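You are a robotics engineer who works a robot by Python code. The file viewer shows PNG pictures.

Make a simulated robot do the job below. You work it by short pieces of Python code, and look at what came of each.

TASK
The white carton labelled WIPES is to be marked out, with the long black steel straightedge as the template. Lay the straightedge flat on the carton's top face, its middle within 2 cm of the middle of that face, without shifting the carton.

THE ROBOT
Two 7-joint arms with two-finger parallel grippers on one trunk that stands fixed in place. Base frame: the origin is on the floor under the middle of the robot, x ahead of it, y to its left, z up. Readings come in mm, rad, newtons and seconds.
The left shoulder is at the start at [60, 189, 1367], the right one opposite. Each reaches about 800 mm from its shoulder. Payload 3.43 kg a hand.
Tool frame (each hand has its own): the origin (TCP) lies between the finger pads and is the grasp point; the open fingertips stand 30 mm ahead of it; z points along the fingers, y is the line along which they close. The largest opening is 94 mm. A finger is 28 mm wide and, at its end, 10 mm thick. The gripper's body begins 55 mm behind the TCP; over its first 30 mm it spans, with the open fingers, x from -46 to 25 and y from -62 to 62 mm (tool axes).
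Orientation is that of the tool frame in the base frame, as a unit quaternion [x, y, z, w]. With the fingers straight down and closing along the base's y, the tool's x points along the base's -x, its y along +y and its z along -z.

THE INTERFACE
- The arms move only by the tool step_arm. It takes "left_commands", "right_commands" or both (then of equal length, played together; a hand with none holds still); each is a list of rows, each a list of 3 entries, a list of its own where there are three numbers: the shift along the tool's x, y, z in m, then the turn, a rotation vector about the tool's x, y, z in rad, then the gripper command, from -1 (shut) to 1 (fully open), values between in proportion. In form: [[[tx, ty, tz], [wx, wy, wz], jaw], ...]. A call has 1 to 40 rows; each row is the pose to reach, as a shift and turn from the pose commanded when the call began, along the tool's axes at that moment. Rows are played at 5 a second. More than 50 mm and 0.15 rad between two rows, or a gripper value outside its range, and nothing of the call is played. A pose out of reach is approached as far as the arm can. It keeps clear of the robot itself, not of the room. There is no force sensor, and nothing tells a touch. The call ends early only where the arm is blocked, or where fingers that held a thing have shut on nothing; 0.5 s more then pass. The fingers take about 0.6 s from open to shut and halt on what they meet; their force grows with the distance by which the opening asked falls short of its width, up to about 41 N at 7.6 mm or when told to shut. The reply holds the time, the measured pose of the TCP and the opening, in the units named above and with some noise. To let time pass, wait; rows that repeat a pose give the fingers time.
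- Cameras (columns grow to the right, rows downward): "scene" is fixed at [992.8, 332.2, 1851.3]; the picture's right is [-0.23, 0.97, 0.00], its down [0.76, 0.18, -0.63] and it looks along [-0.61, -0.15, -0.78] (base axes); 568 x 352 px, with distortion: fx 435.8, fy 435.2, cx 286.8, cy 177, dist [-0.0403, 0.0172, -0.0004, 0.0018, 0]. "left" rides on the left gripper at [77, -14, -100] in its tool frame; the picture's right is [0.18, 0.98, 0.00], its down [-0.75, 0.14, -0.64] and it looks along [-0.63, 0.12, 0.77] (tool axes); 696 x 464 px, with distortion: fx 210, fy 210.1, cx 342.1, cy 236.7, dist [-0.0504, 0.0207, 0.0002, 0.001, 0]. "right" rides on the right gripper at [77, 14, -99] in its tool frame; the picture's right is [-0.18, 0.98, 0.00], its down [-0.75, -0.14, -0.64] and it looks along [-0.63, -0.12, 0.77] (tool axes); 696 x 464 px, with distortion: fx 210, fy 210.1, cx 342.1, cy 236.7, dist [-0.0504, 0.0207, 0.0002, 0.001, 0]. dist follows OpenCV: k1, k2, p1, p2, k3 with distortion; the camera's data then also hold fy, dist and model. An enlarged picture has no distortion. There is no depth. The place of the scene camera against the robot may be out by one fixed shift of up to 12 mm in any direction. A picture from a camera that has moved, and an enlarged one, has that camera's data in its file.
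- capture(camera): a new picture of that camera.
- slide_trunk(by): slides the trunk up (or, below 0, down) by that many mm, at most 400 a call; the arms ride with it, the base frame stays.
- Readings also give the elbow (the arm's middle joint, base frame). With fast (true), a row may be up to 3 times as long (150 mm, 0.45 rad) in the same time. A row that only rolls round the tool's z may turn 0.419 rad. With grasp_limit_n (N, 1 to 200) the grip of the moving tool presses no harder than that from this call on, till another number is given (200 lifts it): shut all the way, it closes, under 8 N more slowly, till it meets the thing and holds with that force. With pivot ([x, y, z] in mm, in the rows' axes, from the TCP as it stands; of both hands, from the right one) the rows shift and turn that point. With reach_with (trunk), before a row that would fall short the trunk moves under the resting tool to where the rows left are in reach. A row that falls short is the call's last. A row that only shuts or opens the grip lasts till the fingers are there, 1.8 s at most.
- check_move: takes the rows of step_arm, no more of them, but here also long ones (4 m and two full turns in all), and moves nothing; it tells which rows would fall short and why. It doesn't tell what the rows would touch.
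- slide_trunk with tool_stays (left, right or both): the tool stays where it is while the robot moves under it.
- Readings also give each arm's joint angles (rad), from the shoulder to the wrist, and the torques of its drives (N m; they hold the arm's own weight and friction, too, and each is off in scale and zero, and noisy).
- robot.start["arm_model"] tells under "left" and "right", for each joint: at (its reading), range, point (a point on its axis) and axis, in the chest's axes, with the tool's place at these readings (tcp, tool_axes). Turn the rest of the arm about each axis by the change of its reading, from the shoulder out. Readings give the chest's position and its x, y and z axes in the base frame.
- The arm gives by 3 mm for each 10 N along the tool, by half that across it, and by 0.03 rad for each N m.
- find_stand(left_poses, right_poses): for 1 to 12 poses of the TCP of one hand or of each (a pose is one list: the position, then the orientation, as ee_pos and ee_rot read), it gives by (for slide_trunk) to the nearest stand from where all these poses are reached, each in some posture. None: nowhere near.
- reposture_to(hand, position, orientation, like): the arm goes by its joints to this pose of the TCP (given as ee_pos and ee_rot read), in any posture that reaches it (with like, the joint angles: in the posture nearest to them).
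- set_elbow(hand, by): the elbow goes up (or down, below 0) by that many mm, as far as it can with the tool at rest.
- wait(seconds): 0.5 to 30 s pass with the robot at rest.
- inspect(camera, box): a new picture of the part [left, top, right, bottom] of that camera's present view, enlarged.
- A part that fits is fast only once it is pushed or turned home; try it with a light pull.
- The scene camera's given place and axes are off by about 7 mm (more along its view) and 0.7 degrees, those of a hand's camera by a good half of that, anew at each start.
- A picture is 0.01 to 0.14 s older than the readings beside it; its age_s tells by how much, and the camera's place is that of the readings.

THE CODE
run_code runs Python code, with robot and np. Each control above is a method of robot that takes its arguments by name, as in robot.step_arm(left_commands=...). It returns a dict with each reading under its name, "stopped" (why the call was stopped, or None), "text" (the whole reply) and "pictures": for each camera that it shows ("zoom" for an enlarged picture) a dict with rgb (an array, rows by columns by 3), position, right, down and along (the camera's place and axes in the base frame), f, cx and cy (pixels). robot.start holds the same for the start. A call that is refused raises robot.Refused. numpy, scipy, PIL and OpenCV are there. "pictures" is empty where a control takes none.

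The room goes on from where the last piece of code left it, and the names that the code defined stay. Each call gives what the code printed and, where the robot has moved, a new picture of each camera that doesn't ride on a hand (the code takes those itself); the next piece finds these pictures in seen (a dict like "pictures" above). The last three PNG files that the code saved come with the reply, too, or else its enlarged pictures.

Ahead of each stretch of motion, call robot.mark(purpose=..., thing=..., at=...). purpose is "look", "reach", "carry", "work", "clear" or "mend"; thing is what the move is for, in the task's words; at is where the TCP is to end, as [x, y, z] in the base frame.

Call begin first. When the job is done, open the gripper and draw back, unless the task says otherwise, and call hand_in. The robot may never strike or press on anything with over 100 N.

Request:
begin()

```text
The code runs in /workdir/runs/start0.
time_s: 0.0
left_ee_pos: [252.0, 328.0, 1313.6]
left_ee_rot: [0.0, 1.0, 0.0, 0.0]
left_grip_width: 94.0
left_joint angles: [0.625, -0.124, 0.14, 2.321, 0.0, 0.803, -0.625]
left_joint torques: [-0.05, -5.36, -5.19, -4.01, -0.04, 0.04, 0.01]
left_elbow: [73.8, 198.0, 1683.8]
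right_ee_pos: [286.5, 19.1, 1344.0]
right_ee_rot: [-0.001, 1.0, -0.001, -0.001]
right_grip_width: 94.2
right_joint angles: [-0.744, 0.033, 0.124, 2.026, 0.0, 0.958, 0.744]
right_joint torques: [0.03, -5.0, -6.96, -4.92, 0.06, -0.08, -0.05]
right_elbow: [107.3, -143.7, 1677.6]
trunk travel left (down, up): [-939.0, 51.0]
chest position: [0.8, 1.4, 1366.7]
chest axes: [[1.0, 0.0002, -0.0004], [-0.0002, 1.0, -0.0007], [0.0004, 0.0007, 1.0]]
at 0 s; pictures: scene
```

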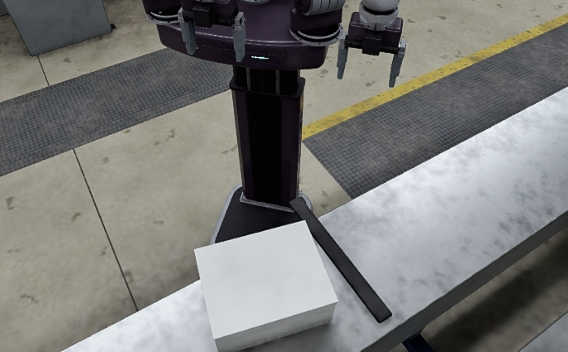

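```python
from PIL import Image
import cv2
print(robot.start.keys())
print(robot.start['arm_model'])
P={}
for c in ['scene','left','right']:
    r=robot.capture(camera=c)
    p=r['pictures'][c]; P[c]=p
    print(c,{k:v for k,v in p.items() if k!='rgb'})
    Image.fromarray(p['rgb']).resize((p['rgb'].shape[1]*2,p['rgb'].shape[0]*2),Image.LANCZOS).save(f'{c}0.png')
```

```text
dict_keys(['stopped', 'text', 'time_s', 'left_ee_pos', 'left_ee_rot', 'left_grip_width', 'left_joint angles', 'left_joint torques', 'left_elbow', 'right_ee_pos', 'right_ee_rot', 'right_grip_width', 'right_joint angles', 'right_joint torques', 'right_elbow', 'trunk travel left (down, up)', 'chest position', 'chest axes', 'pictures', 'arm_model'])
{'left': {'at': [0.62483, -0.12322, 0.14032, 2.32181, -0.00017, 0.80268, -0.62465], 'range': [[-2.25147, 2.25147], [-0.31416, 2.70526], [-0.45379, 1.65806], [0.03491, 2.56563], [-2.86234, 2.86234], [-2.00713, 0.95993], [-3.00197, 3.00197]], 'point': [[59.5, 187.9, -99.4], [59.5, 187.8, 0.6], [43.6, 176.3, 158.1], [73.9, 198.1, 316.3], [143.9, 248.6, 281.1], [251.3, 326.1, 153.4], [251.3, 326.1, 83.4]], 'axis': [[-0.0004, -0.0007, 1.0], [-0.585, 0.8111, 0.0004], [-0.585, 0.8111, 0.0004], [-0.585, 0.8111, 0.0004], [-0.5836, -0.4212, 0.6943], [-0.5849, 0.8111, 0.0005], [-0.0003, -0.0008, 1.0]], 'slides': [False, False, False, False, False, False, False], 'tcp': [251.3, 326.2, -51.6], 'tool_axes': [[-1.0, -0.0002, -0.0003], [-0.0002, 1.0, 0.0008], [0.0003, 0.0008, -1.0]]}, 'right': {'at': [-0.74386, 0.03403, 0.12322, 2.0258, -0.00017, 0.95871, 0.74386], 'range': [[-2.25147, 2.25147], [-0.31416, 2.70526], [-0.45379, 1.65806], [0.03491, 2.56563], [-2.86234, 2.86234], [-2.00713, 0.95993], [-3.00197, 3.00197]], 'point': [[59.5, -189.8, -99.7], [59.5, -189.8, 0.3], [63.4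, -186.3, 159.0], [106.8, -146.4, 310.4], [173.6, -84.9, 289.1], [284.5, 17.1, 183.5], [284.5, 17.1, 113.5]], 'axis': [[0.0004, 0.0007, -1.0], [-0.6771, 0.7359, 0.0003], [-0.6771, 0.7359, 0.0003], [-0.6771, 0.7359, 0.0003], [0.6025, 0.5545, -0.574], [-0.6772, 0.7358, 0.0001], [0.0004, 0.0005, -1.0]], 'slides': [False, False, False, False, False, False, False], 'tcp': [284.5, 17.2, -21.5], 'tool_axes': [[-1.0, -0.0001, -0.0004], [-0.0001, 1.0, 0.0005], [0.0004, 0.0005, -1.0]]}}
scene {'position': array([ 992.8,  332.2, 1851.3]), 'right': array([-0.2314,  0.9729,  0.    ]), 'down': array([ 0.7561,  0.1799, -0.6292]), 'along': array([-0.6121, -0.1456, -0.7772]), 'f': 435.8, 'cx': 286.8, 'cy': 177.0, 'fy': 435.2, 'dist': array([-0.0403,  0.0172, -0.0004,  0.0018,  0.    ]), 'model': 'radial', 'age_s': 0.036}
left {'position': array([ 176.1,  312.9, 1413.9]), 'right': array([-1.837e-01,  9.829e-01,  8.000e-04]), 'down': array([0.7535, 0.1403, 0.6422]), 'along': array([ 0.6312,  0.1186, -0.7665]), 'f': 210.0, 'cx': 342.1, 'cy': 236.7, 'fy': 210.1, 'dist': array([-0.0504,  0.0207,  0.0002,  0.001 ,  0.    ]), 'model': 'radial', 'age_s': 0.04}
right {'position': array([ 208.1,   32.6, 1445.8]), 'right': array([ 0.1826,  0.9832, -0.0011]), 'down': array([ 0.7542, -0.1395,  0.6417]), 'along': array([ 0.6308, -0.118 , -0.7669]), 'f': 210.0, 'cx': 342.1, 'cy': 236.7, 'fy': 210.1, 'dist': array([-0.0504,  0.0207,  0.0002,  0.001 ,  0.    ]), 'model': 'radial', 'age_s': 0.032}
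at 0 s; pictures: scene0.png, left0.png, right0.png
```

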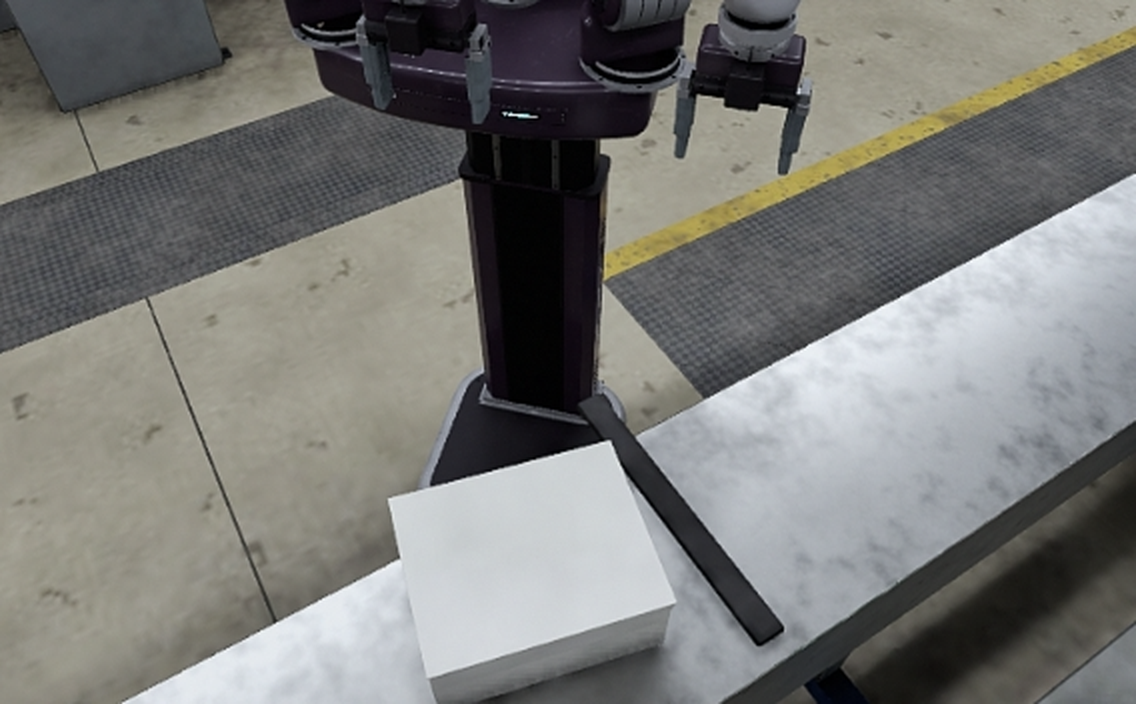

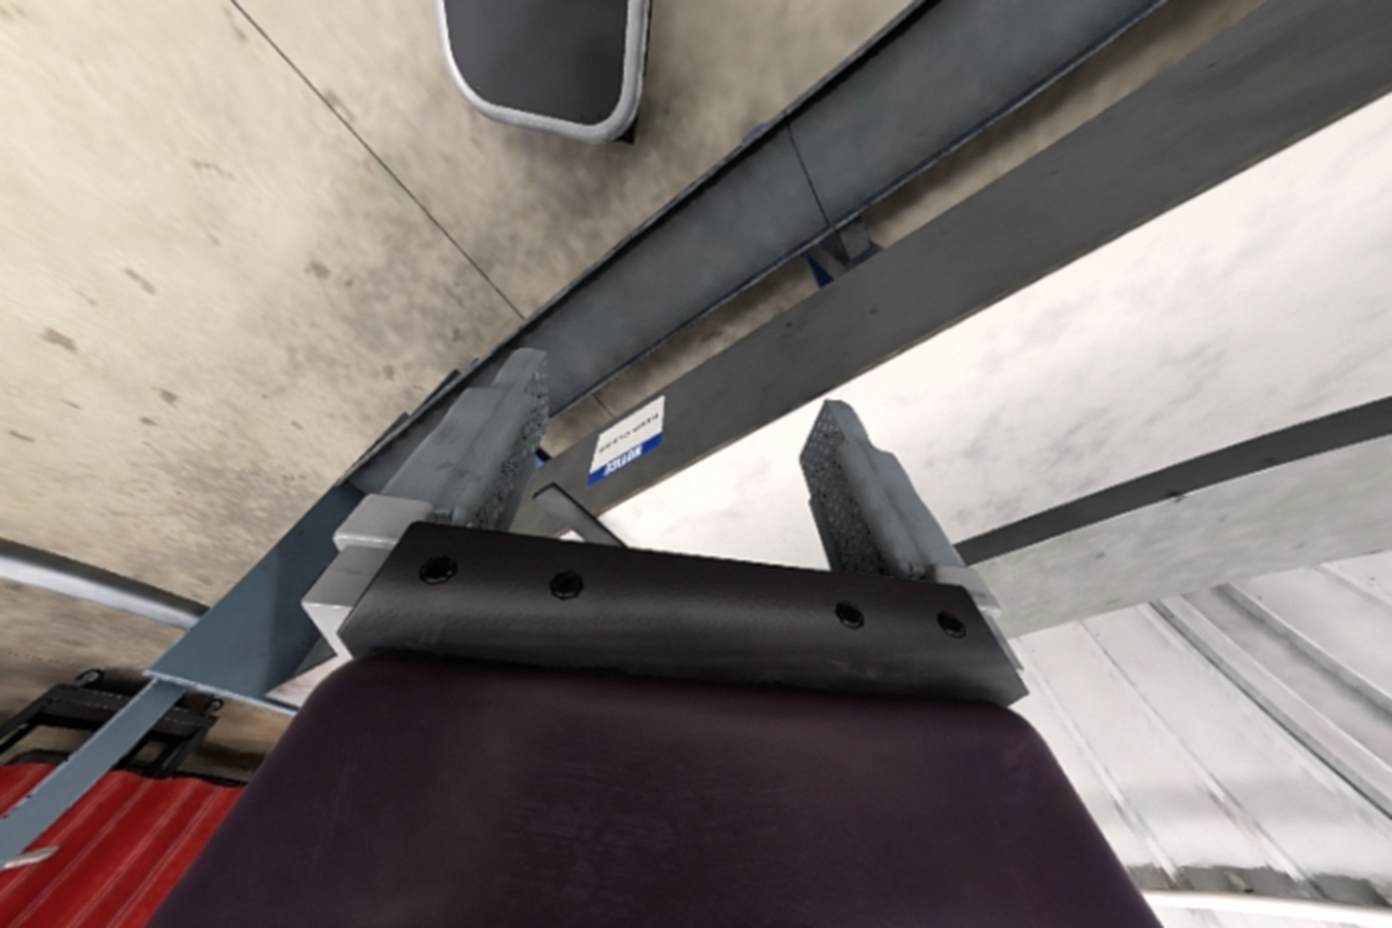

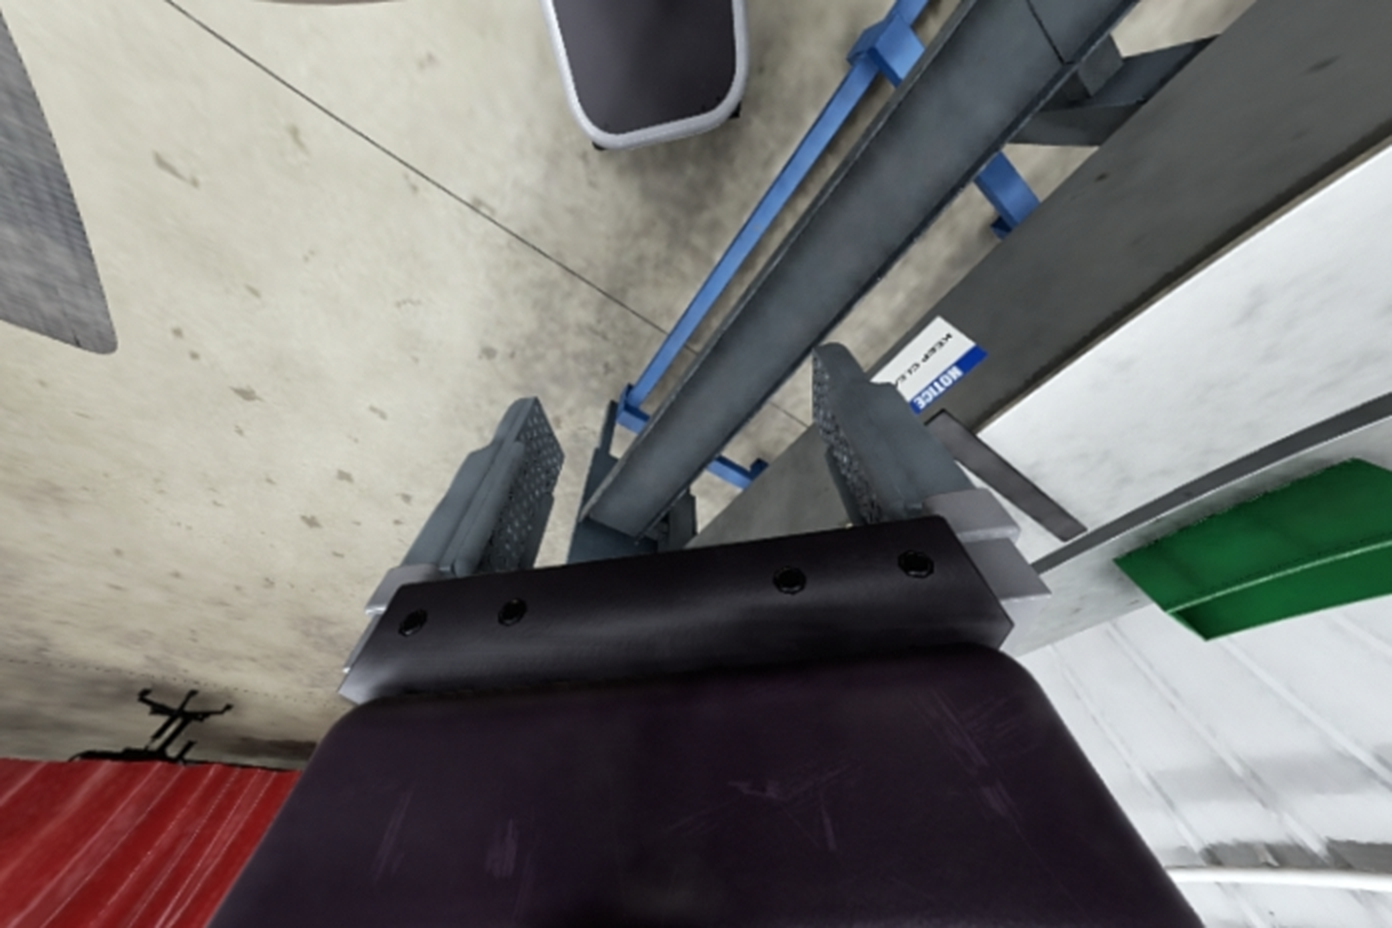

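```python
Z={}
def zoom(c,box,name):
    r=robot.inspect(camera=c,box=box)
    p=r['pictures']['zoom']; Z[name]=p
    print(name,p['rgb'].shape,{k:v for k,v in p.items() if k!='rgb'})
    Image.fromarray(p['rgb']).save(name+'.png')
    return p
zoom('scene',[270,180,410,340],'s_rul')
zoom('left',[250,220,340,290],'l_rul')
zoom('right',[445,185,565,285],'r_rul')
```

```text
s_rul (351, 568, 3) {'position': array([ 992.8,  332.2, 1851.3]), 'right': array([-0.2314,  0.9729,  0.    ]), 'down': array([ 0.7561,  0.1799, -0.6292]), 'along': array([-0.6121, -0.1456, -0.7772]), 'f': 947.4, 'cx': 167.7, 'cy': -6.6, 'age_s': 0.036}
l_rul (460, 696, 3) {'position': array([ 176.1,  312.9, 1413.9]), 'right': array([-1.837e-01,  9.829e-01,  8.000e-04]), 'down': array([0.7535, 0.1403, 0.6422]), 'along': array([ 0.6312,  0.1186, -0.7665]), 'f': 1362.9, 'cx': 657.7, 'cy': 109.3, 'age_s': 0.04}
r_rul (460, 696, 3) {'position': array([ 208.1,   32.6, 1445.8]), 'right': array([ 0.1826,  0.9832, -0.0011]), 'down': array([ 0.7542, -0.1395,  0.6417]), 'along': array([ 0.6308, -0.118 , -0.7669]), 'f': 938.8, 'cx': -396.8, 'cy': 237.8, 'age_s': 0.032}
at 0 s; pictures: s_rul.png, l_rul.png, r_rul.png
```

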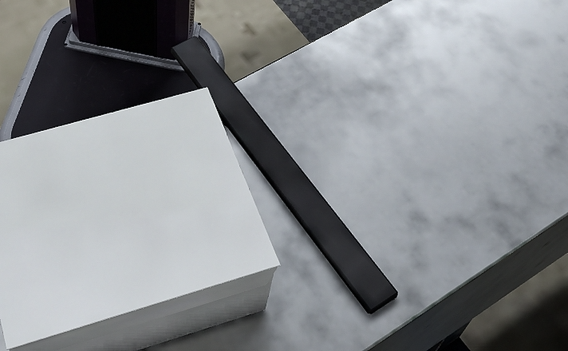

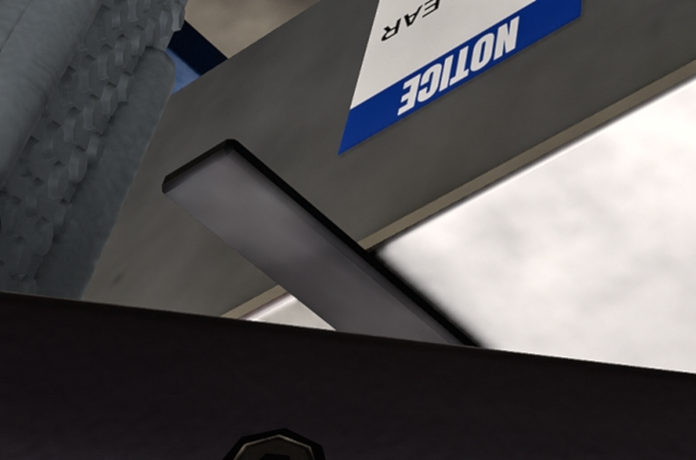

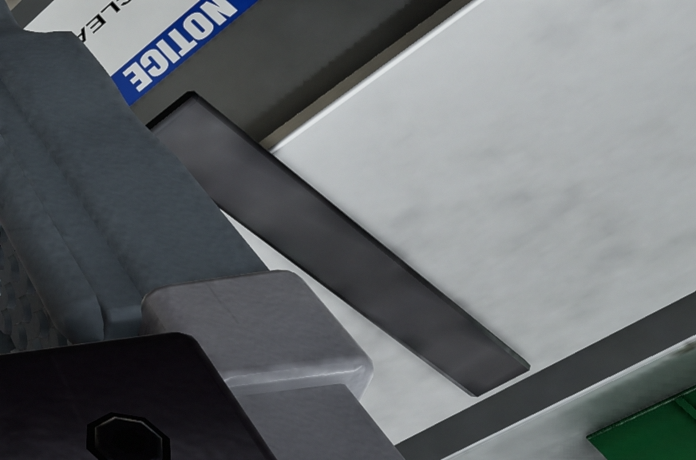

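```python
zoom('scene',[270,185,350,235],'s_near')
zoom('scene',[330,285,410,335],'s_far')
zoom('scene',[175,205,375,352],'s_box')
for n in ['s_near','s_far','s_box']:
    im=Image.open(n+'.png'); im.resize((im.width*2,im.height*2),Image.BICUBIC).save(n+'.png')
```

```text
s_near (351, 568, 3) {'position': array([ 992.8,  332.2, 1851.3]), 'right': array([-0.2314,  0.9729,  0.    ]), 'down': array([ 0.7561,  0.1799, -0.6292]), 'along': array([-0.6121, -0.1456, -0.7772]), 'f': 3051.3, 'cx': 121.2, 'cy': -55.9, 'age_s': 0.036}
s_far (351, 568, 3) {'position': array([ 992.8,  332.2, 1851.3]), 'right': array([-0.2314,  0.9729,  0.    ]), 'down': array([ 0.7561,  0.1799, -0.6292]), 'along': array([-0.6121, -0.1456, -0.7772]), 'f': 3001.5, 'cx': -291.8, 'cy': -746.8, 'age_s': 0.036}
s_box (351, 568, 3) {'position': array([ 992.8,  332.2, 1851.3]), 'right': array([-0.2314,  0.9729,  0.    ]), 'down': array([ 0.7561,  0.1799, -0.6292]), 'along': array([-0.6121, -0.1456, -0.7772]), 'f': 1026.7, 'cx': 312.6, 'cy': -66.1, 'age_s': 0.036}
at 0 s; pictures: s_near.png, s_far.png, s_box.png
```

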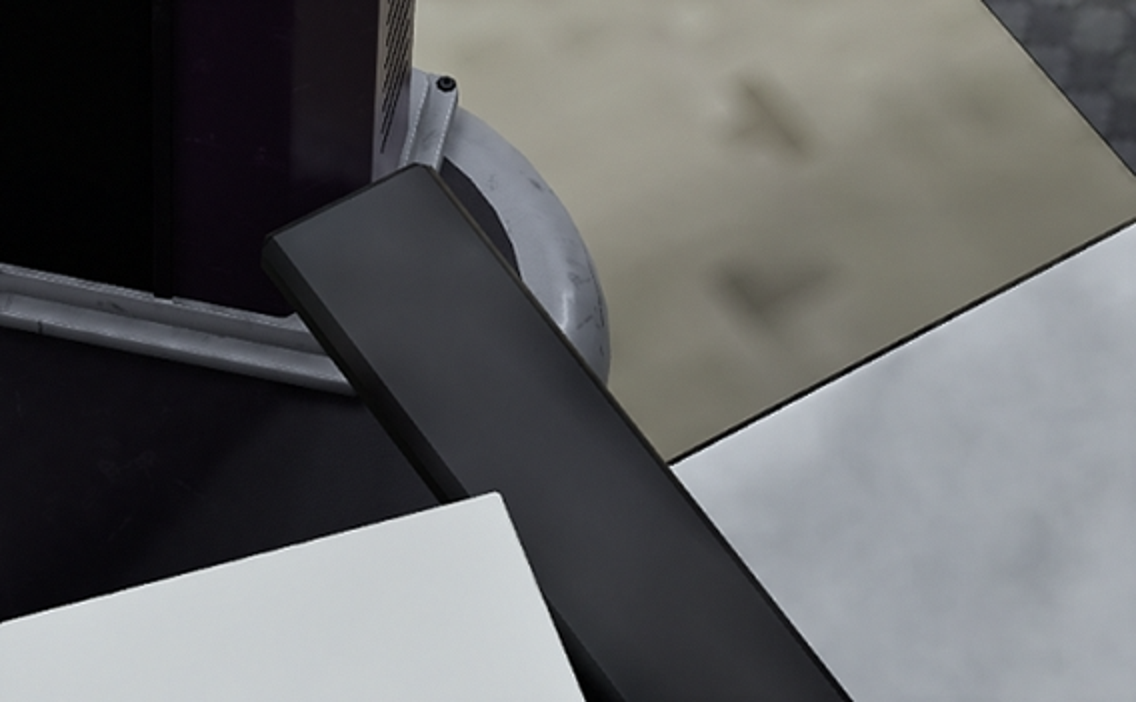

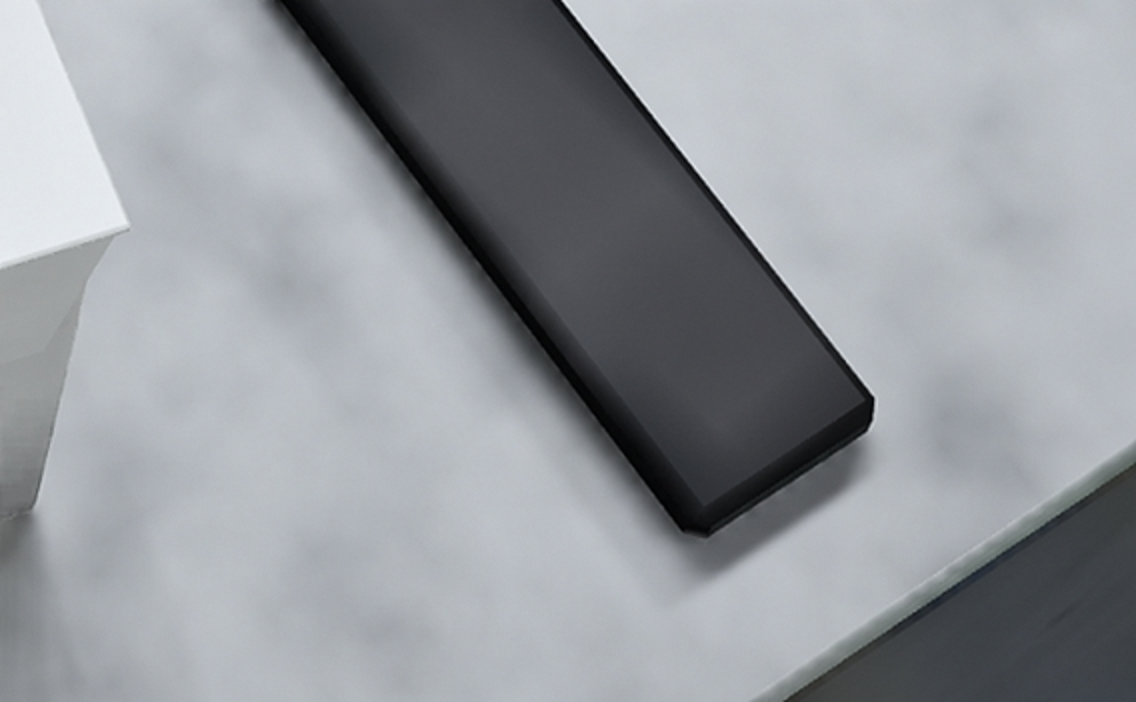

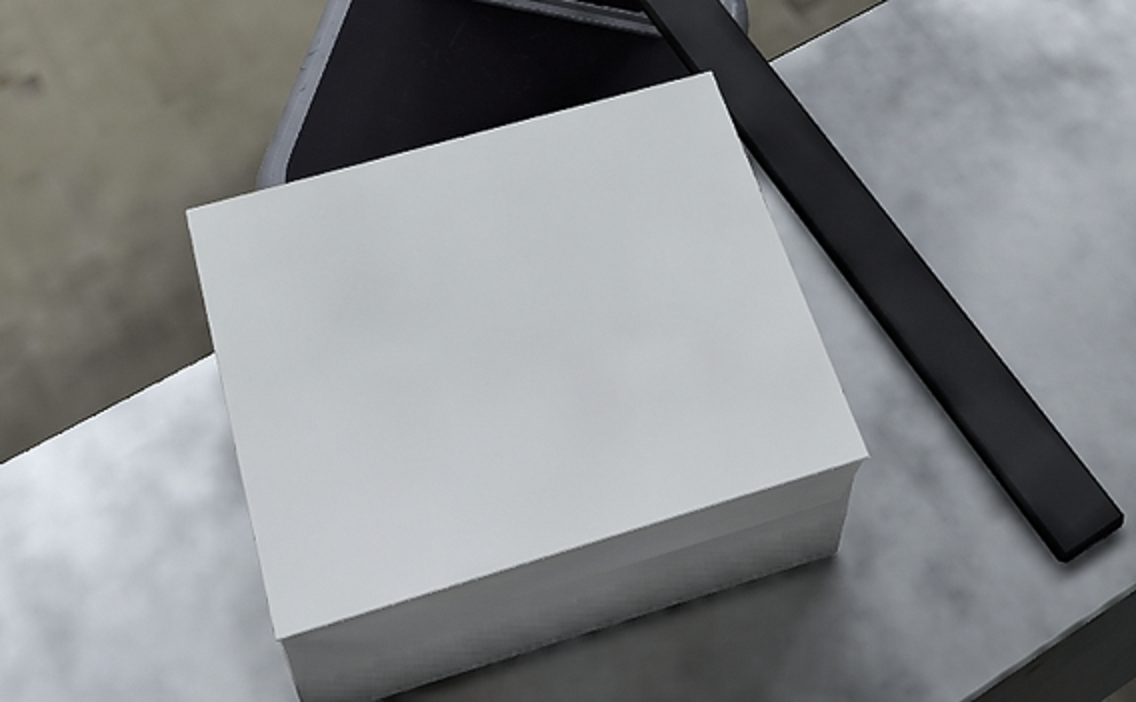

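```python
np.set_printoptions(precision=1,suppress=True)
def ray(p,u,v):
    if 'dist' in p and p.get('dist') is not None:
        K=np.array([[p['f'],0,p['cx']],[0,p.get('fy',p['f']),p['cy']],[0,0,1]])
        x,y=cv2.undistortPoints(np.array([[[u,v]]],float),K,np.array(p['dist']))[0,0]
    else:
        x=(u-p['cx'])/p['f']; y=(v-p['cy'])/p['f']
    d=p['along']+x*p['right']+y*p['down']
    return np.array(p['position'],float),d/np.linalg.norm(d)
def tri(rays):
    A=np.zeros((3,3));b=np.zeros(3)
    for o,d in rays:
        M=np.eye(3)-np.outer(d,d);A+=M;b+=M@o
    X=np.linalg.solve(A,b)
    return X,np.array([np.linalg.norm(np.cross(X-o,d)) for o,d in rays])
def onz(r,z):
    o,d=r; return o+d*(z-o[2])/d[2]
def proj(p,X):
    v=np.array(X,float)-p['position']; x=v@p['right']/(v@p['along']); y=v@p['down']/(v@p['along'])
    if p.get('dist') is not None:
        k1,k2,p1,p2,k3=p['dist']; r2=x*x+y*y; s=1+k1*r2+k2*r2*r2
        x,y=x*s+2*p1*x*y+p2*(r2+2*x*x), y*s+p1*(r2+2*y*y)+2*p2*x*y
    return np.array([p['cx']+p['f']*x,p['cy']+p.get('fy',p['f'])*y])
# near-left corner (+y side)
a=[ray(Z['s_near'],425/2,165/2),ray(Z['l_rul'],231,146),ray(Z['r_rul'],192,96)]
print('near L',tri(a),tri(a[1:]))
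a2=[ray(Z['s_near'],268/2,238/2),ray(Z['l_rul'],165,190)]
print('near R',tri(a2))
a3=[ray(Z['s_far'],870/2,400/2),ray(Z['r_rul'],528,369)]
print('far L',tri(a3))
a4=[ray(Z['s_far'],703/2,510/2),ray(Z['r_rul'],475,395)]
print('far R',tri(a4))
```

```text
near L (array([ 456.7,  235.5, 1112. ]), array([2.7, 4.9, 3.9])) (array([ 459. ,  237.4, 1109.1]), array([4.1, 4.1]))
near R (array([ 479. ,  216.7, 1116.9]), array([3., 3.]))
far L (array([ 664.6,  445.1, 1107.8]), array([1.3, 1.3]))
far R (array([ 683.3,  426.3, 1107.2]), array([1.6, 1.6]))
at 0 s; pictures: none, as the robot has not moved
```

```python
zt=1103
B=onz(ray(Z['s_box'],836/2,553/2),zt); print('box bottom corner',B)
for z in [1180,1190,1200,1210,1220,1230]:
    C=[onz(ray(Z['s_box'],u/2,v/2),z) for u,v in [(187,210),(712,71),(868,457),(277,638)]]
    print(z,[c[:2] for c in C],np.mean(C,0),[round(np.linalg.norm(C[i]-C[(i+1)%4])) for i in range(4)])
print('edge',[onz(ray(Z['s_near'],u/2,v/2),zt) for u,v in [(670,464),(1136,220)]],[onz(ray(Z['s_box'],u/2,v/2),zt) for u,v in [(0,463),(214,352)]])
print('far edge',[onz(ray(Z['s_far'],u/2,v/2),zt) for u,v in [(770,700),(1136,450)]])
for nm,u,v in [('s_near',425,165),('s_near',268,238),('s_far',870,400),('s_far',703,510)]:
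    print(onz(ray(Z[nm],u/2,v/2),1110))
print(onz(ray(Z['l_rul'],380,250),zt),onz(ray(Z['l_rul'],690,80),zt),onz(ray(Z['r_rul'],272,150),zt),onz(ray(Z['r_rul'],475,0),zt))
```

```text
box bottom corner [ 702.1  343.  1103. ]
1180 [array([660.4,  86.2]), array([555.3, 262.9]), array([696.7, 347. ]), array([801.2, 171.1])] [ 678.4  216.8 1180. ] [206, 164, 205, 164]
1190 [array([665.4,  89.9]), array([561.8, 263.9]), array([701.1, 346.7]), array([804. , 173.5])] [ 683.1  218.5 1190. ] [203, 162, 201, 162]
1200 [array([670.3,  93.5]), array([568.4, 265. ]), array([705.5, 346.5]), array([806.9, 175.9])] [ 687.8  220.2 1200. ] [199, 160, 198, 159]
1210 [array([675.3,  97.2]), array([574.9, 266. ]), array([709.9, 346.3]), array([809.7, 178.3])] [ 692.4  222.  1210. ] [196, 157, 195, 157]
1220 [array([680.2, 100.9]), array([581.4, 267. ]), array([714.3, 346.1]), array([812.6, 180.7])] [ 697.1  223.7 1220. ] [193, 155, 192, 155]
1230 [array([685.2, 104.5]), array([587.9, 268.1]), array([718.7, 345.9]), array([815.4, 183.1])] [ 701.8  225.4 1230. ] [190, 152, 189, 152]
edge [array([ 494.6,  278.1, 1103. ]), array([ 435. ,  338.3, 1103. ])] [array([ 741.3,   28.3, 1103. ]), array([ 679.5,   91.3, 1103. ])]
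far edge [array([ 704.5,  435.9, 1103. ]), array([ 662. ,  478.2, 1103. ])]
[ 454.8  232.5 1110. ]
[ 473.5  212.6 1110. ]
[ 666.4  443.7 1110. ]
[ 685.4  424.5 1110. ]
[ 507.4  283.1 1103. ] [ 419.4  368.2 1103. ] [ 494.   279.2 1103. ] [ 432.6  338.5 1103. ]
at 0 s; pictures: none, as the robot has not moved
```

```python
from scipy.spatial.transform import Rotation as R, Slerp
print('lower channel',tri([ray(P['left'],832/2,228/2),ray(P['right'],1062/2,62/2)]))
print('sign',tri([ray(P['left'],664/2,396/2),ray(P['right'],939/2,317/2)]),tri([ray(P['left'],662/2,449/2),ray(P['right'],987/2,354/2)]))
def level(yaw_deg,pitch_up=0):
    a=np.radians(yaw_deg); z=np.array([np.cos(a)*np.cos(pitch_up),np.sin(a)*np.cos(pitch_up),np.sin(pitch_up)]); x=np.array([-np.sin(a),np.cos(a),0]); y=np.cross(z,x)
    return R.from_matrix(np.c_[x,y,z])
def rows_from(p0,R0,poses):
    return [[(R0.inv().apply(np.array(p)-p0)/1000).tolist(),(R0.inv()*Q).as_rotvec().tolist(),float(g)] for p,Q,g in poses]
def ease(n,k=0.25):
    t=(np.arange(n)+0.5)/n; v=np.minimum(1,np.minimum(t,1-t)/k); s=np.cumsum(v); return s/s[-1]
def bez(pts,s):
    pts=[np.array(p,float) for p in pts]
    while len(pts)>1: pts=[(1-s)*a+s*b for a,b in zip(pts[:-1],pts[1:])]
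    return pts[0]
def jaw(w): return w/47-1
def steps(rows):
    p=np.array([[0,0,0]]+[r[0] for r in rows]); q=R.from_rotvec([[0,0,0]]+[r[1] for r in rows])
    return round(np.linalg.norm(np.diff(p,axis=0),axis=1).max()*1000,1), round((q[:-1].inv()*q[1:]).magnitude().max(),3)
p0=np.array(robot.start['right_ee_pos']); R0=R.from_quat(robot.start['right_ee_rot'])
u=np.array([1,1,0])/2**.5
end=np.array([465,223,1107.])
pre=end-u*85+[0,0,15]
Rg=level(45)
sl=Slerp([0,1],R.concatenate([R0,Rg]))
print((R0.inv()*Rg).magnitude())
poses=[(bez([p0,pre-u*60+[0,0,40],pre],s),sl(min(1,s)),jaw(94+(50-94)*s)) for s in ease(19)]
rows=rows_from(p0,R0,poses); print(steps(rows))
print(robot.check_move(right_commands=rows)['text'])
d=np.array([0.86,0.51,0])
more=[(end+u*15,Rg,0),(end+u*15+[0,0,120],Rg,0),(np.array([684,219,1196])-d*135,level(30.7),0),(np.array([684,219,1196])-d*250,level(30.7),0)]
print(robot.check_move(right_commands=rows_from(p0,R0,poses+more))['text'])
```

```text
lower channel (array([245.2, 577.4, 619.8]), array([11.9, 11.9]))
sign (array([470.3, 338.7, 881.2]), array([6.5, 6.5])) (array([473.5, 340.8, 999.2]), array([8.8, 8.8]))
1.7209272937146212
(np.float64(26.3), np.float64(0.121))
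right hand would fall short: row 14, 15, 16, 17, 18, 19 (row 14: joint 3, 5 at its end (1 is at the shoulder); short by 15.0 mm and 0.122 rad; another posture of the arm reaches the last pose; with reach_with the robot looks for a place from which the rows are in reach)
right hand would fall short: row 14, 15, 16, 17, 18, 19, 20, 21, 22, 23 (row 14: joint 3, 5 at its end (1 is at the shoulder); short by 15.0 mm and 0.122 rad; another posture of the arm reaches the last pose; with reach_with the robot looks for a place from which the rows are in reach)
at 0 s; pictures: scene
```

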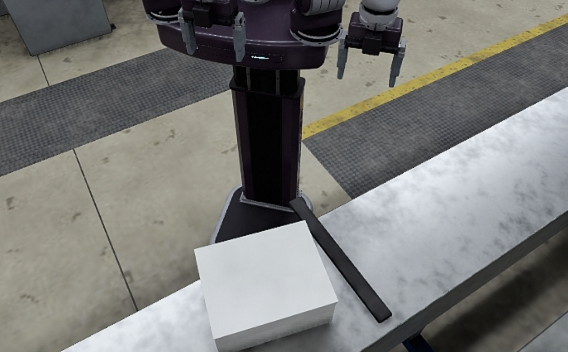

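```python
from scipy.optimize import least_squares
AM=robot.start['arm_model']
def fk(h,q,chest,allp=False):
    m=AM[h]; Rr=R.identity(); t=np.zeros(3); pts=[]
    for i in range(7):
        ax=np.array(m['axis'][i]); ax=ax/np.linalg.norm(ax); pt=np.array(m['point'][i])
        pts.append(Rr.apply(pt)+t+chest)
        Ri=R.from_rotvec(ax*(q[i]-m['at'][i])); ti=pt-Ri.apply(pt)
        t=Rr.apply(ti)+t; Rr=Rr*Ri
    p=Rr.apply(m['tcp'])+t+chest; Q=Rr*R.from_matrix(np.array(m['tool_axes']).T)
    return (p,Q,pts) if allp else (p,Q)
def ik(h,p,Q,q0,chest):
    rg=np.array(AM[h]['range'])
    def f(q):
        a,b=fk(h,q,chest); return np.r_[(a-p),(Q.inv()*b).as_rotvec()*300,(q-q0)*1.0]
    s=least_squares(f,np.clip(q0,rg[:,0]+1e-3,rg[:,1]-1e-3),bounds=(rg[:,0],rg[:,1])); return s.x,np.linalg.norm(s.fun[:6])
np.set_printoptions(precision=2,suppress=True)
ch=np.array(robot.start['chest position']); q0=np.array(robot.start['right_joint angles'])
for dz in [0,-100,-200,-300]:
    c=ch+[0,0,dz]; q=np.array([-0.8,0.9,0.5,1.6,0,-1.2,1.57])
    print('trunk',dz)
    for p,Q,g in [poses[-1]]+more:
        q,e=ik('right',p,Q,q,c); print('  ',p,q,round(e,1))
```

```text
trunk 0
   [ 404.9  162.9 1122. ] [-0.8   1.02  0.68  1.57  0.02 -1.7   1.57] 0.0
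   [ 475.61  233.61 1107.  ] [-0.8   1.23  0.47  1.26  0.01 -1.38  1.57] 0.0
   [ 475.61  233.61 1227.  ] [-0.8   0.85  0.46  1.56  0.01 -1.3   1.57] 0.0
   [ 567.9   150.15 1196.  ] [-0.61  0.98  0.43  1.43  0.08 -1.28  1.55] 0.0
   [ 469.    91.5 1196. ] [-0.65  0.78  0.65  1.78  0.11 -1.63  1.58] 0.0
trunk -100
   [ 404.9  162.9 1122. ] [-0.8   0.69  0.65  1.85  0.02 -1.61  1.57] 0.0
   [ 475.61  233.61 1107.  ] [-0.8   0.91  0.47  1.52  0.01 -1.33  1.57] 0.0
   [ 475.61  233.61 1227.  ] [-0.8   0.59  0.4   1.71  0.01 -1.13  1.56] 0.0
   [ 567.9   150.15 1196.  ] [-0.61  0.71  0.39  1.61  0.09 -1.14  1.53] 0.0
   [ 469.    91.5 1196. ] [-0.65  0.47  0.56  1.99  0.11 -1.46  1.56] 0.0
trunk -200
   [ 404.9  162.9 1122. ] [-0.8   0.39  0.52  2.06  0.02 -1.4   1.57] 0.0
   [ 475.61  233.61 1107.  ] [-0.8   0.65  0.39  1.7   0.01 -1.18  1.57] 0.0
   [ 475.61  233.61 1227.  ] [-0.8   0.41  0.27  1.78  0.02 -0.89  1.56] 0.0
   [ 567.9   150.15 1196.  ] [-0.61  0.52  0.28  1.7   0.1  -0.93  1.51] 0.0
   [ 469.    91.5 1196. ] [-0.65  0.21  0.4   2.12  0.12 -1.17  1.52] 0.0
trunk -300
   [ 404.9  162.9 1122. ] [-0.8   0.15  0.36  2.15  0.02 -1.09  1.56] 0.0
   [ 475.61  233.61 1107.  ] [-0.8   0.45  0.28  1.79  0.02 -0.94  1.56] 0.0
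   [ 475.61  233.61 1227.  ] [-0.8   0.3   0.13  1.74  0.02 -0.59  1.55] 0.0
   [ 567.9   150.15 1196.  ] [-0.61  0.38  0.15  1.69  0.13 -0.66  1.47] 0.0
   [ 469.    91.5 1196. ] [-0.65  0.04  0.23  2.12  0.15 -0.82  1.47] 0.0
at 0 s; pictures: none, as the robot has not moved
```

```python
sh=ch+np.array(AM['right']['point'][1])
def plane_ori(az,pitch,roll):
    # pitch 0 = fingers down, pi/2 = level ; roll about tool z
    return R.from_euler('z',az)*R.from_euler('y',-pitch)*R.from_quat([0,1,0,0])*R.from_euler('z',roll)
az0=np.arctan2(*(p0-sh)[[1,0]])
print((plane_ori(az0,0,az0).inv()*R0).magnitude(),(plane_ori(np.pi/4,np.pi/2,np.pi/2).inv()*Rg).magnitude())
pre=end-u*105+[0,0,28]
poses=[]
for s in ease(18,0.2):
    p=bez([p0,np.array([335,88,1185.]),pre],s)
    poses.append((p,plane_ori(az0+(np.pi/4-az0)*s,np.pi/2*s,az0+(np.pi/2-az0)*s),jaw(94+(56-94)*s)))
rows=rows_from(p0,R0,poses); print(steps(rows))
print(robot.check_move(right_commands=rows)['text'])
print(robot.check_move(right_commands=rows_from(p0,R0,poses+more))['text'])
q=q0
for p,Q,g in poses:
    q,e=ik('right',p,Q,q,ch); print(p,q,round(e,1))
```

```text
0.0034640981510423744 2.4196749845665633e-16
(np.float64(22.7), np.float64(0.123))
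right hand would fall short: row 8, 9, 10, 11, 12, 13, 14, 15, 16, 17, 18 (row 8: joint 2 at its end (1 is at the shoulder); short by 19.0 mm and 0.122 rad; another posture of the arm reaches the last pose; with reach_with the robot looks for a place from which the rows are in reach)
right hand would fall short: row 8, 9, 10, 11, 12, 13, 14, 15, 16, 17, 18, 19, 20, 21 (row 8: joint 2 at its end (1 is at the shoulder); short by 19.0 mm and 0.122 rad; another posture of the arm reaches the last pose; with reach_with the robot looks for a place from which the rows are in reach)
[ 287.43   20.42 1340.95] [-0.74  0.04  0.13  2.03 -0.    0.93  0.75] 0.0
[ 290.24   24.39 1331.93] [-0.75  0.03  0.15  2.06 -0.    0.85  0.78] 0.0
[ 294.95   30.96 1317.3 ] [-0.75  0.02  0.19  2.1  -0.    0.71  0.82] 0.0
[ 301.59   40.11 1297.66] [-0.76  0.01  0.24  2.15 -0.01  0.51  0.89] 0.0
[ 308.5    49.43 1278.49] [-0.77  0.01  0.3   2.19 -0.02  0.3   0.96] 0.0
[ 315.47   58.68 1260.36] [-0.77  0.    0.41  2.19 -0.1   0.08  1.1 ] 0.0
[ 322.52   67.86 1243.28] [-0.78  0.04  0.46  2.22  0.09 -0.14  0.97] 0.0
[ 329.63   76.95 1227.24] [-0.79  0.08  0.54  2.21  0.05 -0.36  1.08] 0.0
[ 336.81   85.96 1212.25] [-0.79  0.14  0.63  2.18  0.04 -0.58  1.15] 0.0
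[ 344.07   94.9  1198.3 ] [-0.8   0.2   0.71  2.12  0.03 -0.79  1.21] 0.0
[ 351.39  103.76 1185.4 ] [-0.8   0.28  0.79  2.05  0.03 -0.98  1.27] 0.0
[ 358.78  112.54 1173.54] [-0.8   0.37  0.86  1.96  0.03 -1.16  1.33] 0.0
[ 366.24  121.24 1162.73] [-0.8   0.47  0.91  1.86  0.03 -1.31  1.39] 0.0
[ 373.77  129.87 1152.96] [-0.8   0.57  0.95  1.75  0.02 -1.45  1.45] 0.0
[ 381.16  138.18 1144.47] [-0.8   0.68  0.97  1.63  0.02 -1.56  1.5 ] 0.0
[ 386.48  144.07 1139.01] [-0.8   0.76  0.97  1.54  0.02 -1.63  1.54] 0.0
[ 389.68  147.58 1135.97] [-0.8   0.8   0.97  1.49  0.02 -1.67  1.56] 0.0
[ 390.75  148.75 1135.  ] [-0.8   0.82  0.97  1.47  0.02 -1.69  1.57] 0.0
at 0 s; pictures: scene
```

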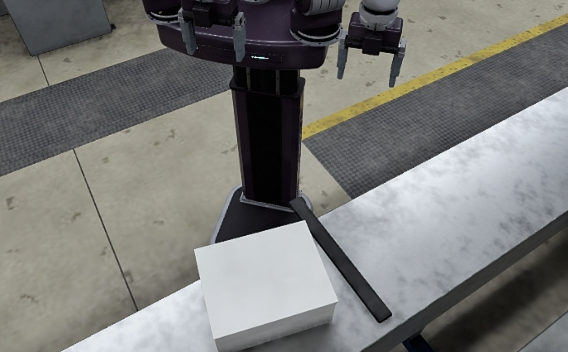

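```python
pre=end-u*85+[0,0,25]
q1,e=ik('right',pre,Rg,np.array([-0.8,0.9,0.5,1.7,0,-1.6,1.57]),ch); print(q1,e)
off0=p0-fk('right',q0,ch)[0]
poses=[]
for s in ease(18,0.2):
    p,Q=fk('right',q0+(q1-q0)*s,ch); p=p+off0*(1-s)
    poses.append((p,Q,jaw(94+(56-94)*s))); print(p, 'tip gap along',round((end-(p+Q.apply([0,0,30])))@u))
rows=rows_from(p0,R0,poses); print(steps(rows))
print(robot.check_move(right_commands=rows)['text'])
print(robot.check_move(right_commands=rows_from(p0,R0,poses+more))['text'])
```

```text
[-0.8   1.04  0.58  1.67  0.02 -1.72  1.57] 0.0011051414305826087
[ 290.32   22.89 1340.56] tip gap along 265
[ 301.57   34.12 1330.36] tip gap along 247
[ 319.6    52.3  1313.72] tip gap along 219
[ 343.17   76.42 1291.28] tip gap along 183
[ 365.16   99.38 1269.37] tip gap along 148
[ 384.65  120.17 1248.78] tip gap along 116
[ 401.42  138.54 1229.62] tip gap along 89
[ 415.28  154.25 1212.01] tip gap along 65
[ 426.07  167.1  1196.01] tip gap along 46
[ 433.65  176.9  1181.69] tip gap along 31
[ 437.92  183.5  1169.1 ] tip gap along 22
[ 438.81  186.8  1158.28] tip gap along 17
[ 436.27  186.69 1149.23] tip gap along 18
[ 430.29  183.14 1141.95] tip gap along 24
[ 421.21  176.37 1136.55] tip gap along 34
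[ 412.78  169.55 1133.7 ] tip gap along 45
[ 406.96  164.66 1132.38] tip gap along 52
[ 404.9  162.9 1132. ] tip gap along 55
(np.float64(40.5), np.float64(0.122))
every row is in reach
every row is in reach
at 0 s; pictures: scene
```

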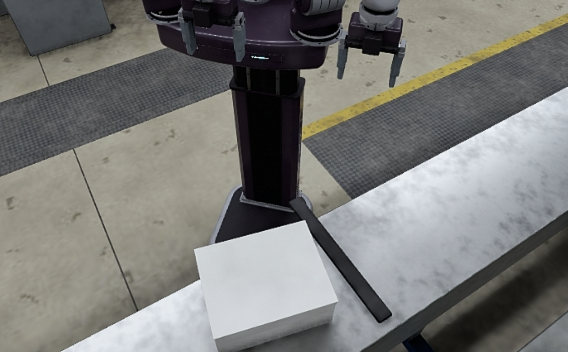

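```python
pre=end-u*78+[0,0,25]
poses=[]
for s in ease(18,0.2):
    h=1-(1-s)**2.3
    p=p0+(pre-p0)*h; p[2]=p0[2]+(pre[2]-p0[2])*(1-(1-s)**1.4)
    poses.append((p,plane_ori(az0+(np.pi/4-az0)*h,np.pi/2*s,az0+(np.pi/2-az0)*s),jaw(94+(56-94)*s)))
rows=rows_from(p0,R0,poses); print(steps(rows))
print(robot.check_move(right_commands=rows)['text'])
print(robot.check_move(right_commands=rows_from(p0,R0,poses+more))['text'])
q=q0
for p,Q,g in poses:
    q,e=ik('right',p,Q,q,ch); print(p,q,round(e,1))
```

```text
(np.float64(31.7), np.float64(0.123))
every row is in reach
every row is in reach
[ 289.21   22.37 1341.15] [-0.74  0.04  0.13  2.02 -0.    0.93  0.75] 0.0
[ 297.14   31.93 1332.67] [-0.75  0.06  0.15  2.02 -0.    0.86  0.78] 0.0
[ 309.68   47.06 1318.77] [-0.76  0.08  0.17  2.02 -0.    0.73  0.82] 0.0
[ 325.85   66.55 1299.79] [-0.77  0.11  0.21  2.02 -0.01  0.55  0.88] 0.0
[ 340.82   84.61 1280.89] [-0.77  0.15  0.26  2.02 -0.01  0.36  0.95] 0.0
[ 354.16  100.69 1262.65] [-0.78  0.18  0.32  2.02 -0.04  0.16  1.04] 0.0
[ 365.9   114.85 1245.12] [-0.79  0.28  0.28  2.07  0.16 -0.05  0.9 ] 0.0
[ 376.09  127.14 1228.33] [-0.79  0.33  0.34  2.06  0.04 -0.26  1.07] 0.0
[ 384.8   137.64 1212.33] [-0.79  0.38  0.4   2.03  0.03 -0.46  1.14] 0.0
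[ 392.07  146.41 1197.2 ] [-0.8   0.45  0.46  2.    0.02 -0.66  1.21] 0.0
[ 397.96  153.52 1183.02] [-0.8   0.52  0.52  1.95  0.02 -0.85  1.27] 0.0
[ 402.56  159.06 1169.89] [-0.8   0.6   0.57  1.9   0.02 -1.04  1.33] 0.0
[ 405.93  163.13 1157.95] [-0.8   0.69  0.62  1.83  0.02 -1.21  1.39] 0.0
[ 408.18  165.84 1147.43] [-0.8   0.78  0.66  1.75  0.02 -1.37  1.44] 0.0
[ 409.4   167.31 1138.89] [-0.8   0.87  0.68  1.67  0.02 -1.51  1.5 ] 0.0
[ 409.78  167.76 1134.21] [-0.8   0.93  0.7   1.6   0.02 -1.6   1.54] 0.0
[ 409.84  167.84 1132.32] [-0.8   0.96  0.7   1.57  0.02 -1.65  1.56] 0.0
[ 409.85  167.85 1132.  ] [-0.8   0.97  0.71  1.56  0.02 -1.67  1.57] 0.0
at 0 s; pictures: scene
```

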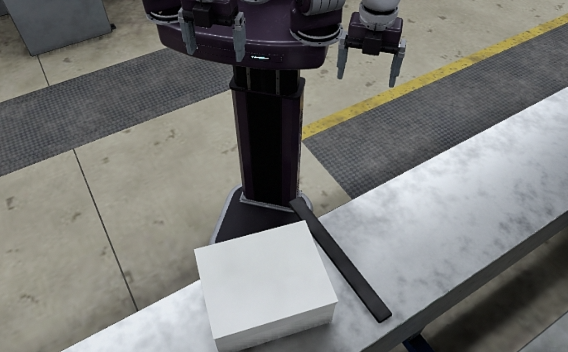

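```python
robot.mark(purpose='reach',thing='long black steel straightedge',at=pre.tolist())
r=robot.step_arm(right_commands=rows); print(r['text'])
cmd=(poses[-1][0].copy(),poses[-1][1])
def cap(c,name,sc=2):
    rr=robot.capture(camera=c); p=rr['pictures'][c]; P[name]=p
    Image.fromarray(p['rgb']).resize((p['rgb'].shape[1]*sc,p['rgb'].shape[0]*sc),Image.LANCZOS).save(name+'.png'); return p
p=cap('right','r1'); print({k:v for k,v in p.items() if k!='rgb'})
p=cap('left','l1')
```

```text
time_s: 5.4
left_ee_pos: [252.2, 328.3, 1313.7]
left_ee_rot: [0.0, 1.0, -0.001, -0.001]
left_grip_width: 94.0
left_joint angles: [0.625, -0.002, -0.094, 2.443, 0.0, 0.794, -0.625]
left_joint torques: [0.06, -5.65, -4.51, -3.83, -0.01, 0.04, 0.02]
left_elbow: [77.0, 202.1, 1685.3]
right_ee_pos: [408.8, 167.7, 1132.6]
right_ee_rot: [0.27, 0.652, 0.654, 0.271]
right_grip_width: 56.1
right_joint angles: [-0.799, 0.574, 1.485, 0.904, 0.014, -1.398, 1.569]
right_joint torques: [0.62, -8.85, -7.26, -2.72, 0.0, -1.13, 0.03]
right_elbow: [205.8, -36.6, 1390.6]
right joints allow a turn about the tool's z of: [1.396, -4.538]
trunk travel left (down, up): [-939.0, 51.0]
chest position: [0.7, 1.9, 1365.0]
chest axes: [[1.0, 0.0, -0.0007], [0.0, 1.0, -0.0011], [0.0007, 0.0011, 1.0]]
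{'position': array([ 286. ,  150.9, 1148.7]), 'right': array([ 0.13, -0.13,  0.98]), 'down': array([ 0.08, -0.99, -0.14]), 'along': array([ 0.99,  0.1 , -0.12]), 'f': 210.0, 'cx': 342.1, 'cy': 236.7, 'fy': 210.1, 'dist': array([-0.05,  0.02,  0.  ,  0.  ,  0.  ]), 'model': 'radial', 'age_s': 0.049}
at 5 s; pictures: scene, r1.png, l1.png
```

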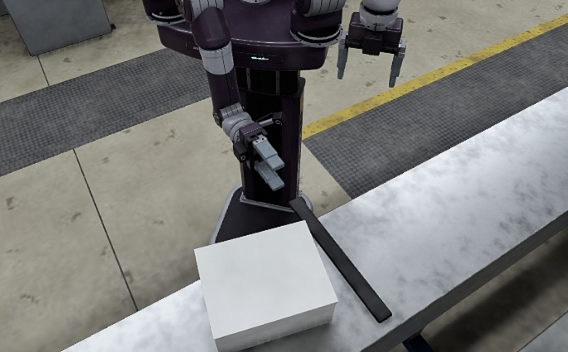

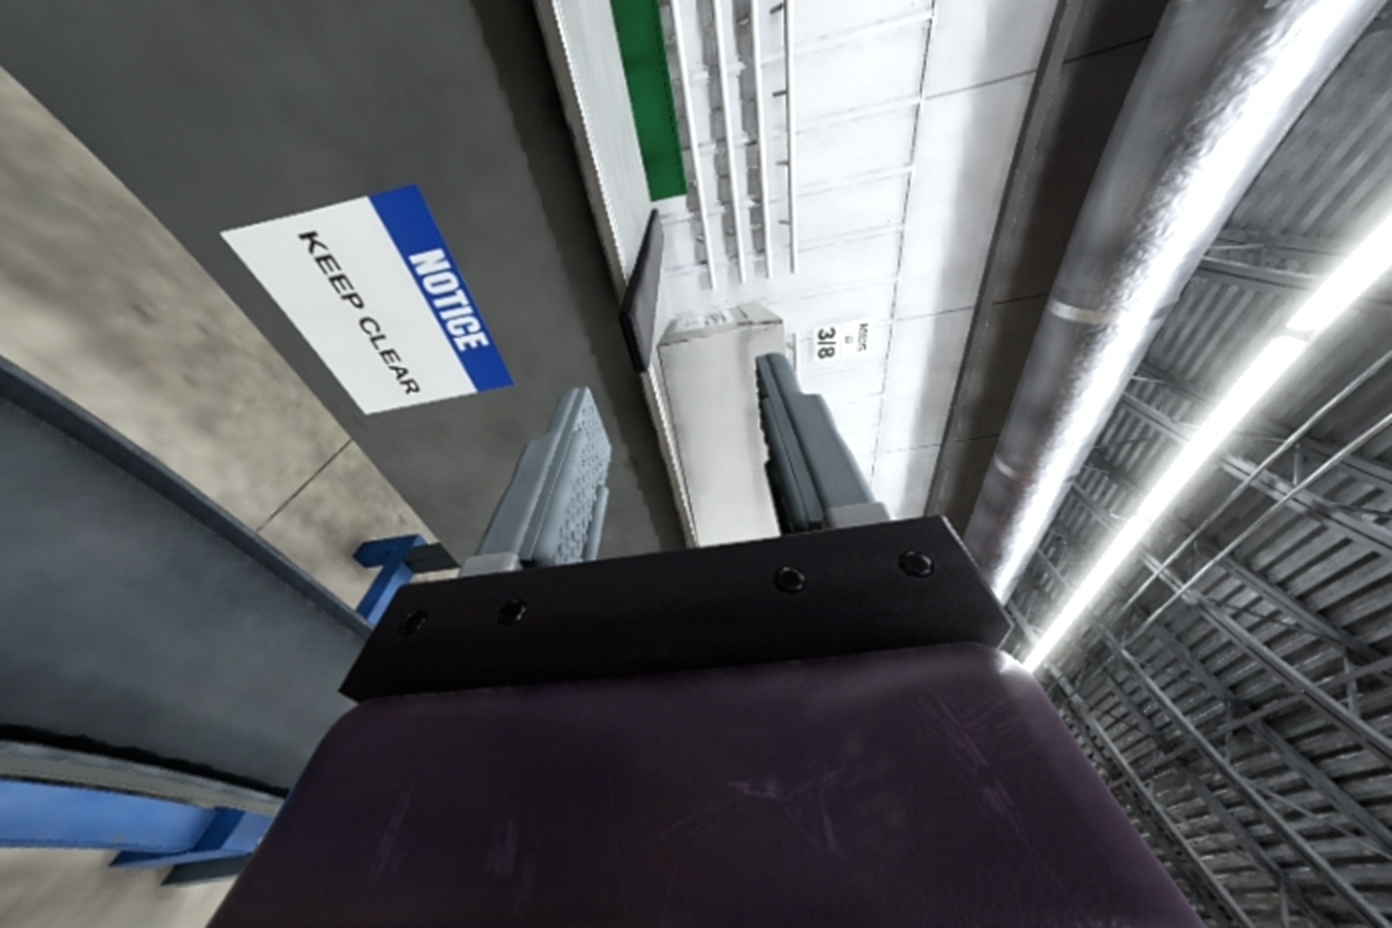

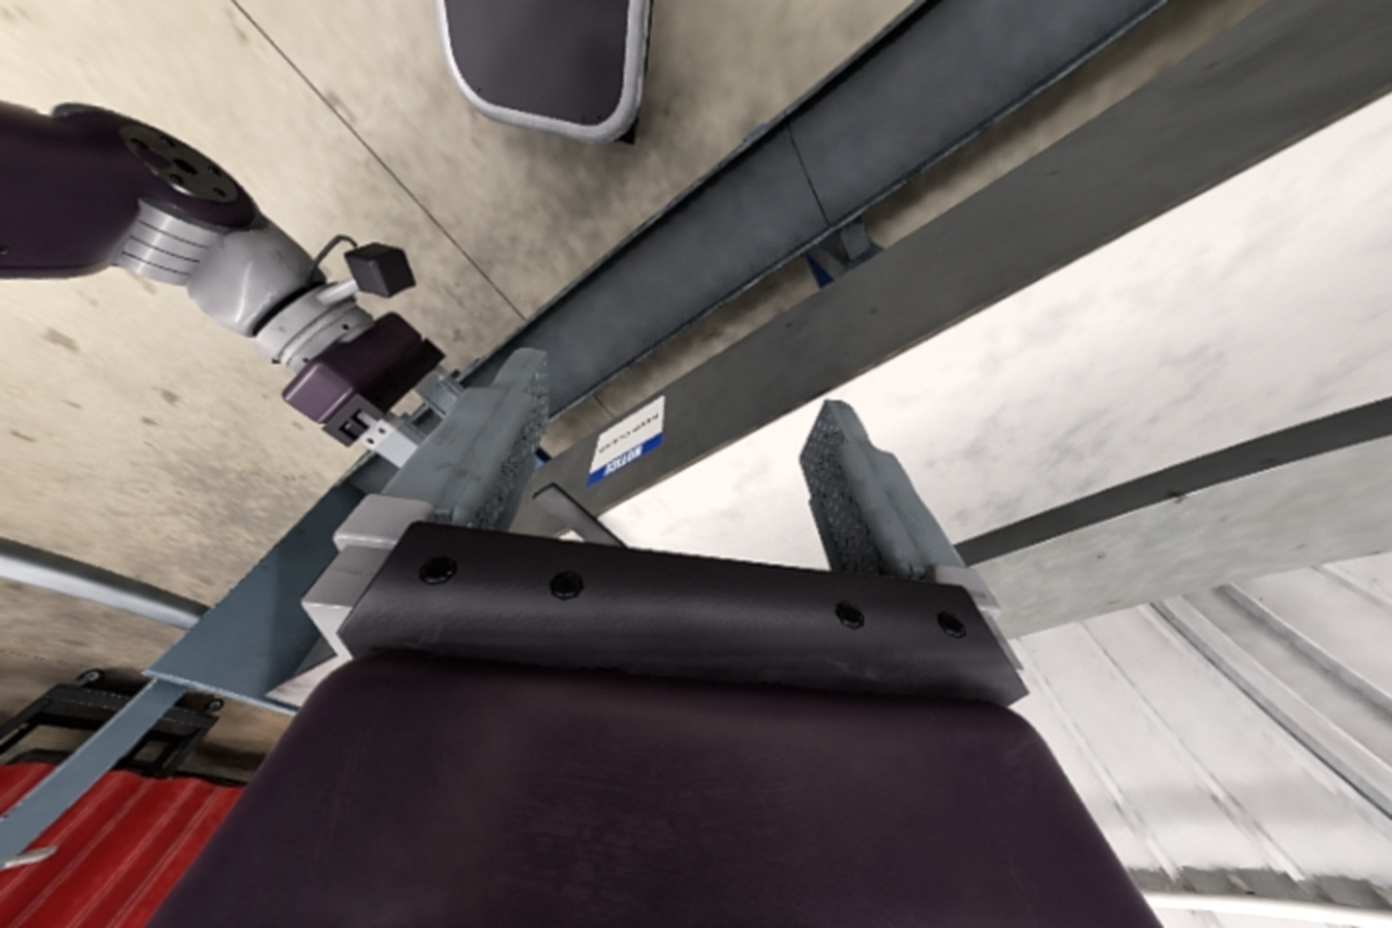

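```python
def zoom2(c,box,name):
    r=robot.inspect(camera=c,box=box); p=r['pictures']['zoom']; Z[name]=p
    print(name,p['rgb'].shape,p['position'],p['f'],p['cx'],p['cy'])
    im=Image.fromarray(p['rgb']); im.resize((im.width*2,im.height*2),Image.BICUBIC).save(name+'.png'); return p
zoom2('right',[270,98,380,192],'r1_rul')
zoom2('right',[325,140,405,190],'r1_box')
zoom2('scene',[230,125,320,205],'s1_fing');
```

```text
r1_rul (460, 696, 3) [ 286.   150.9 1148.7] 993.6 431.7 671.6
r1_box (460, 696, 3) [ 286.   150.9 1148.7] 1803.1 148.7 851.4
s1_fing (351, 568, 3) [ 992.8  332.2 1851.3] 1906.6 335.9 228.0
at 5 s; pictures: r1_rul.png, r1_box.png, s1_fing.png
```

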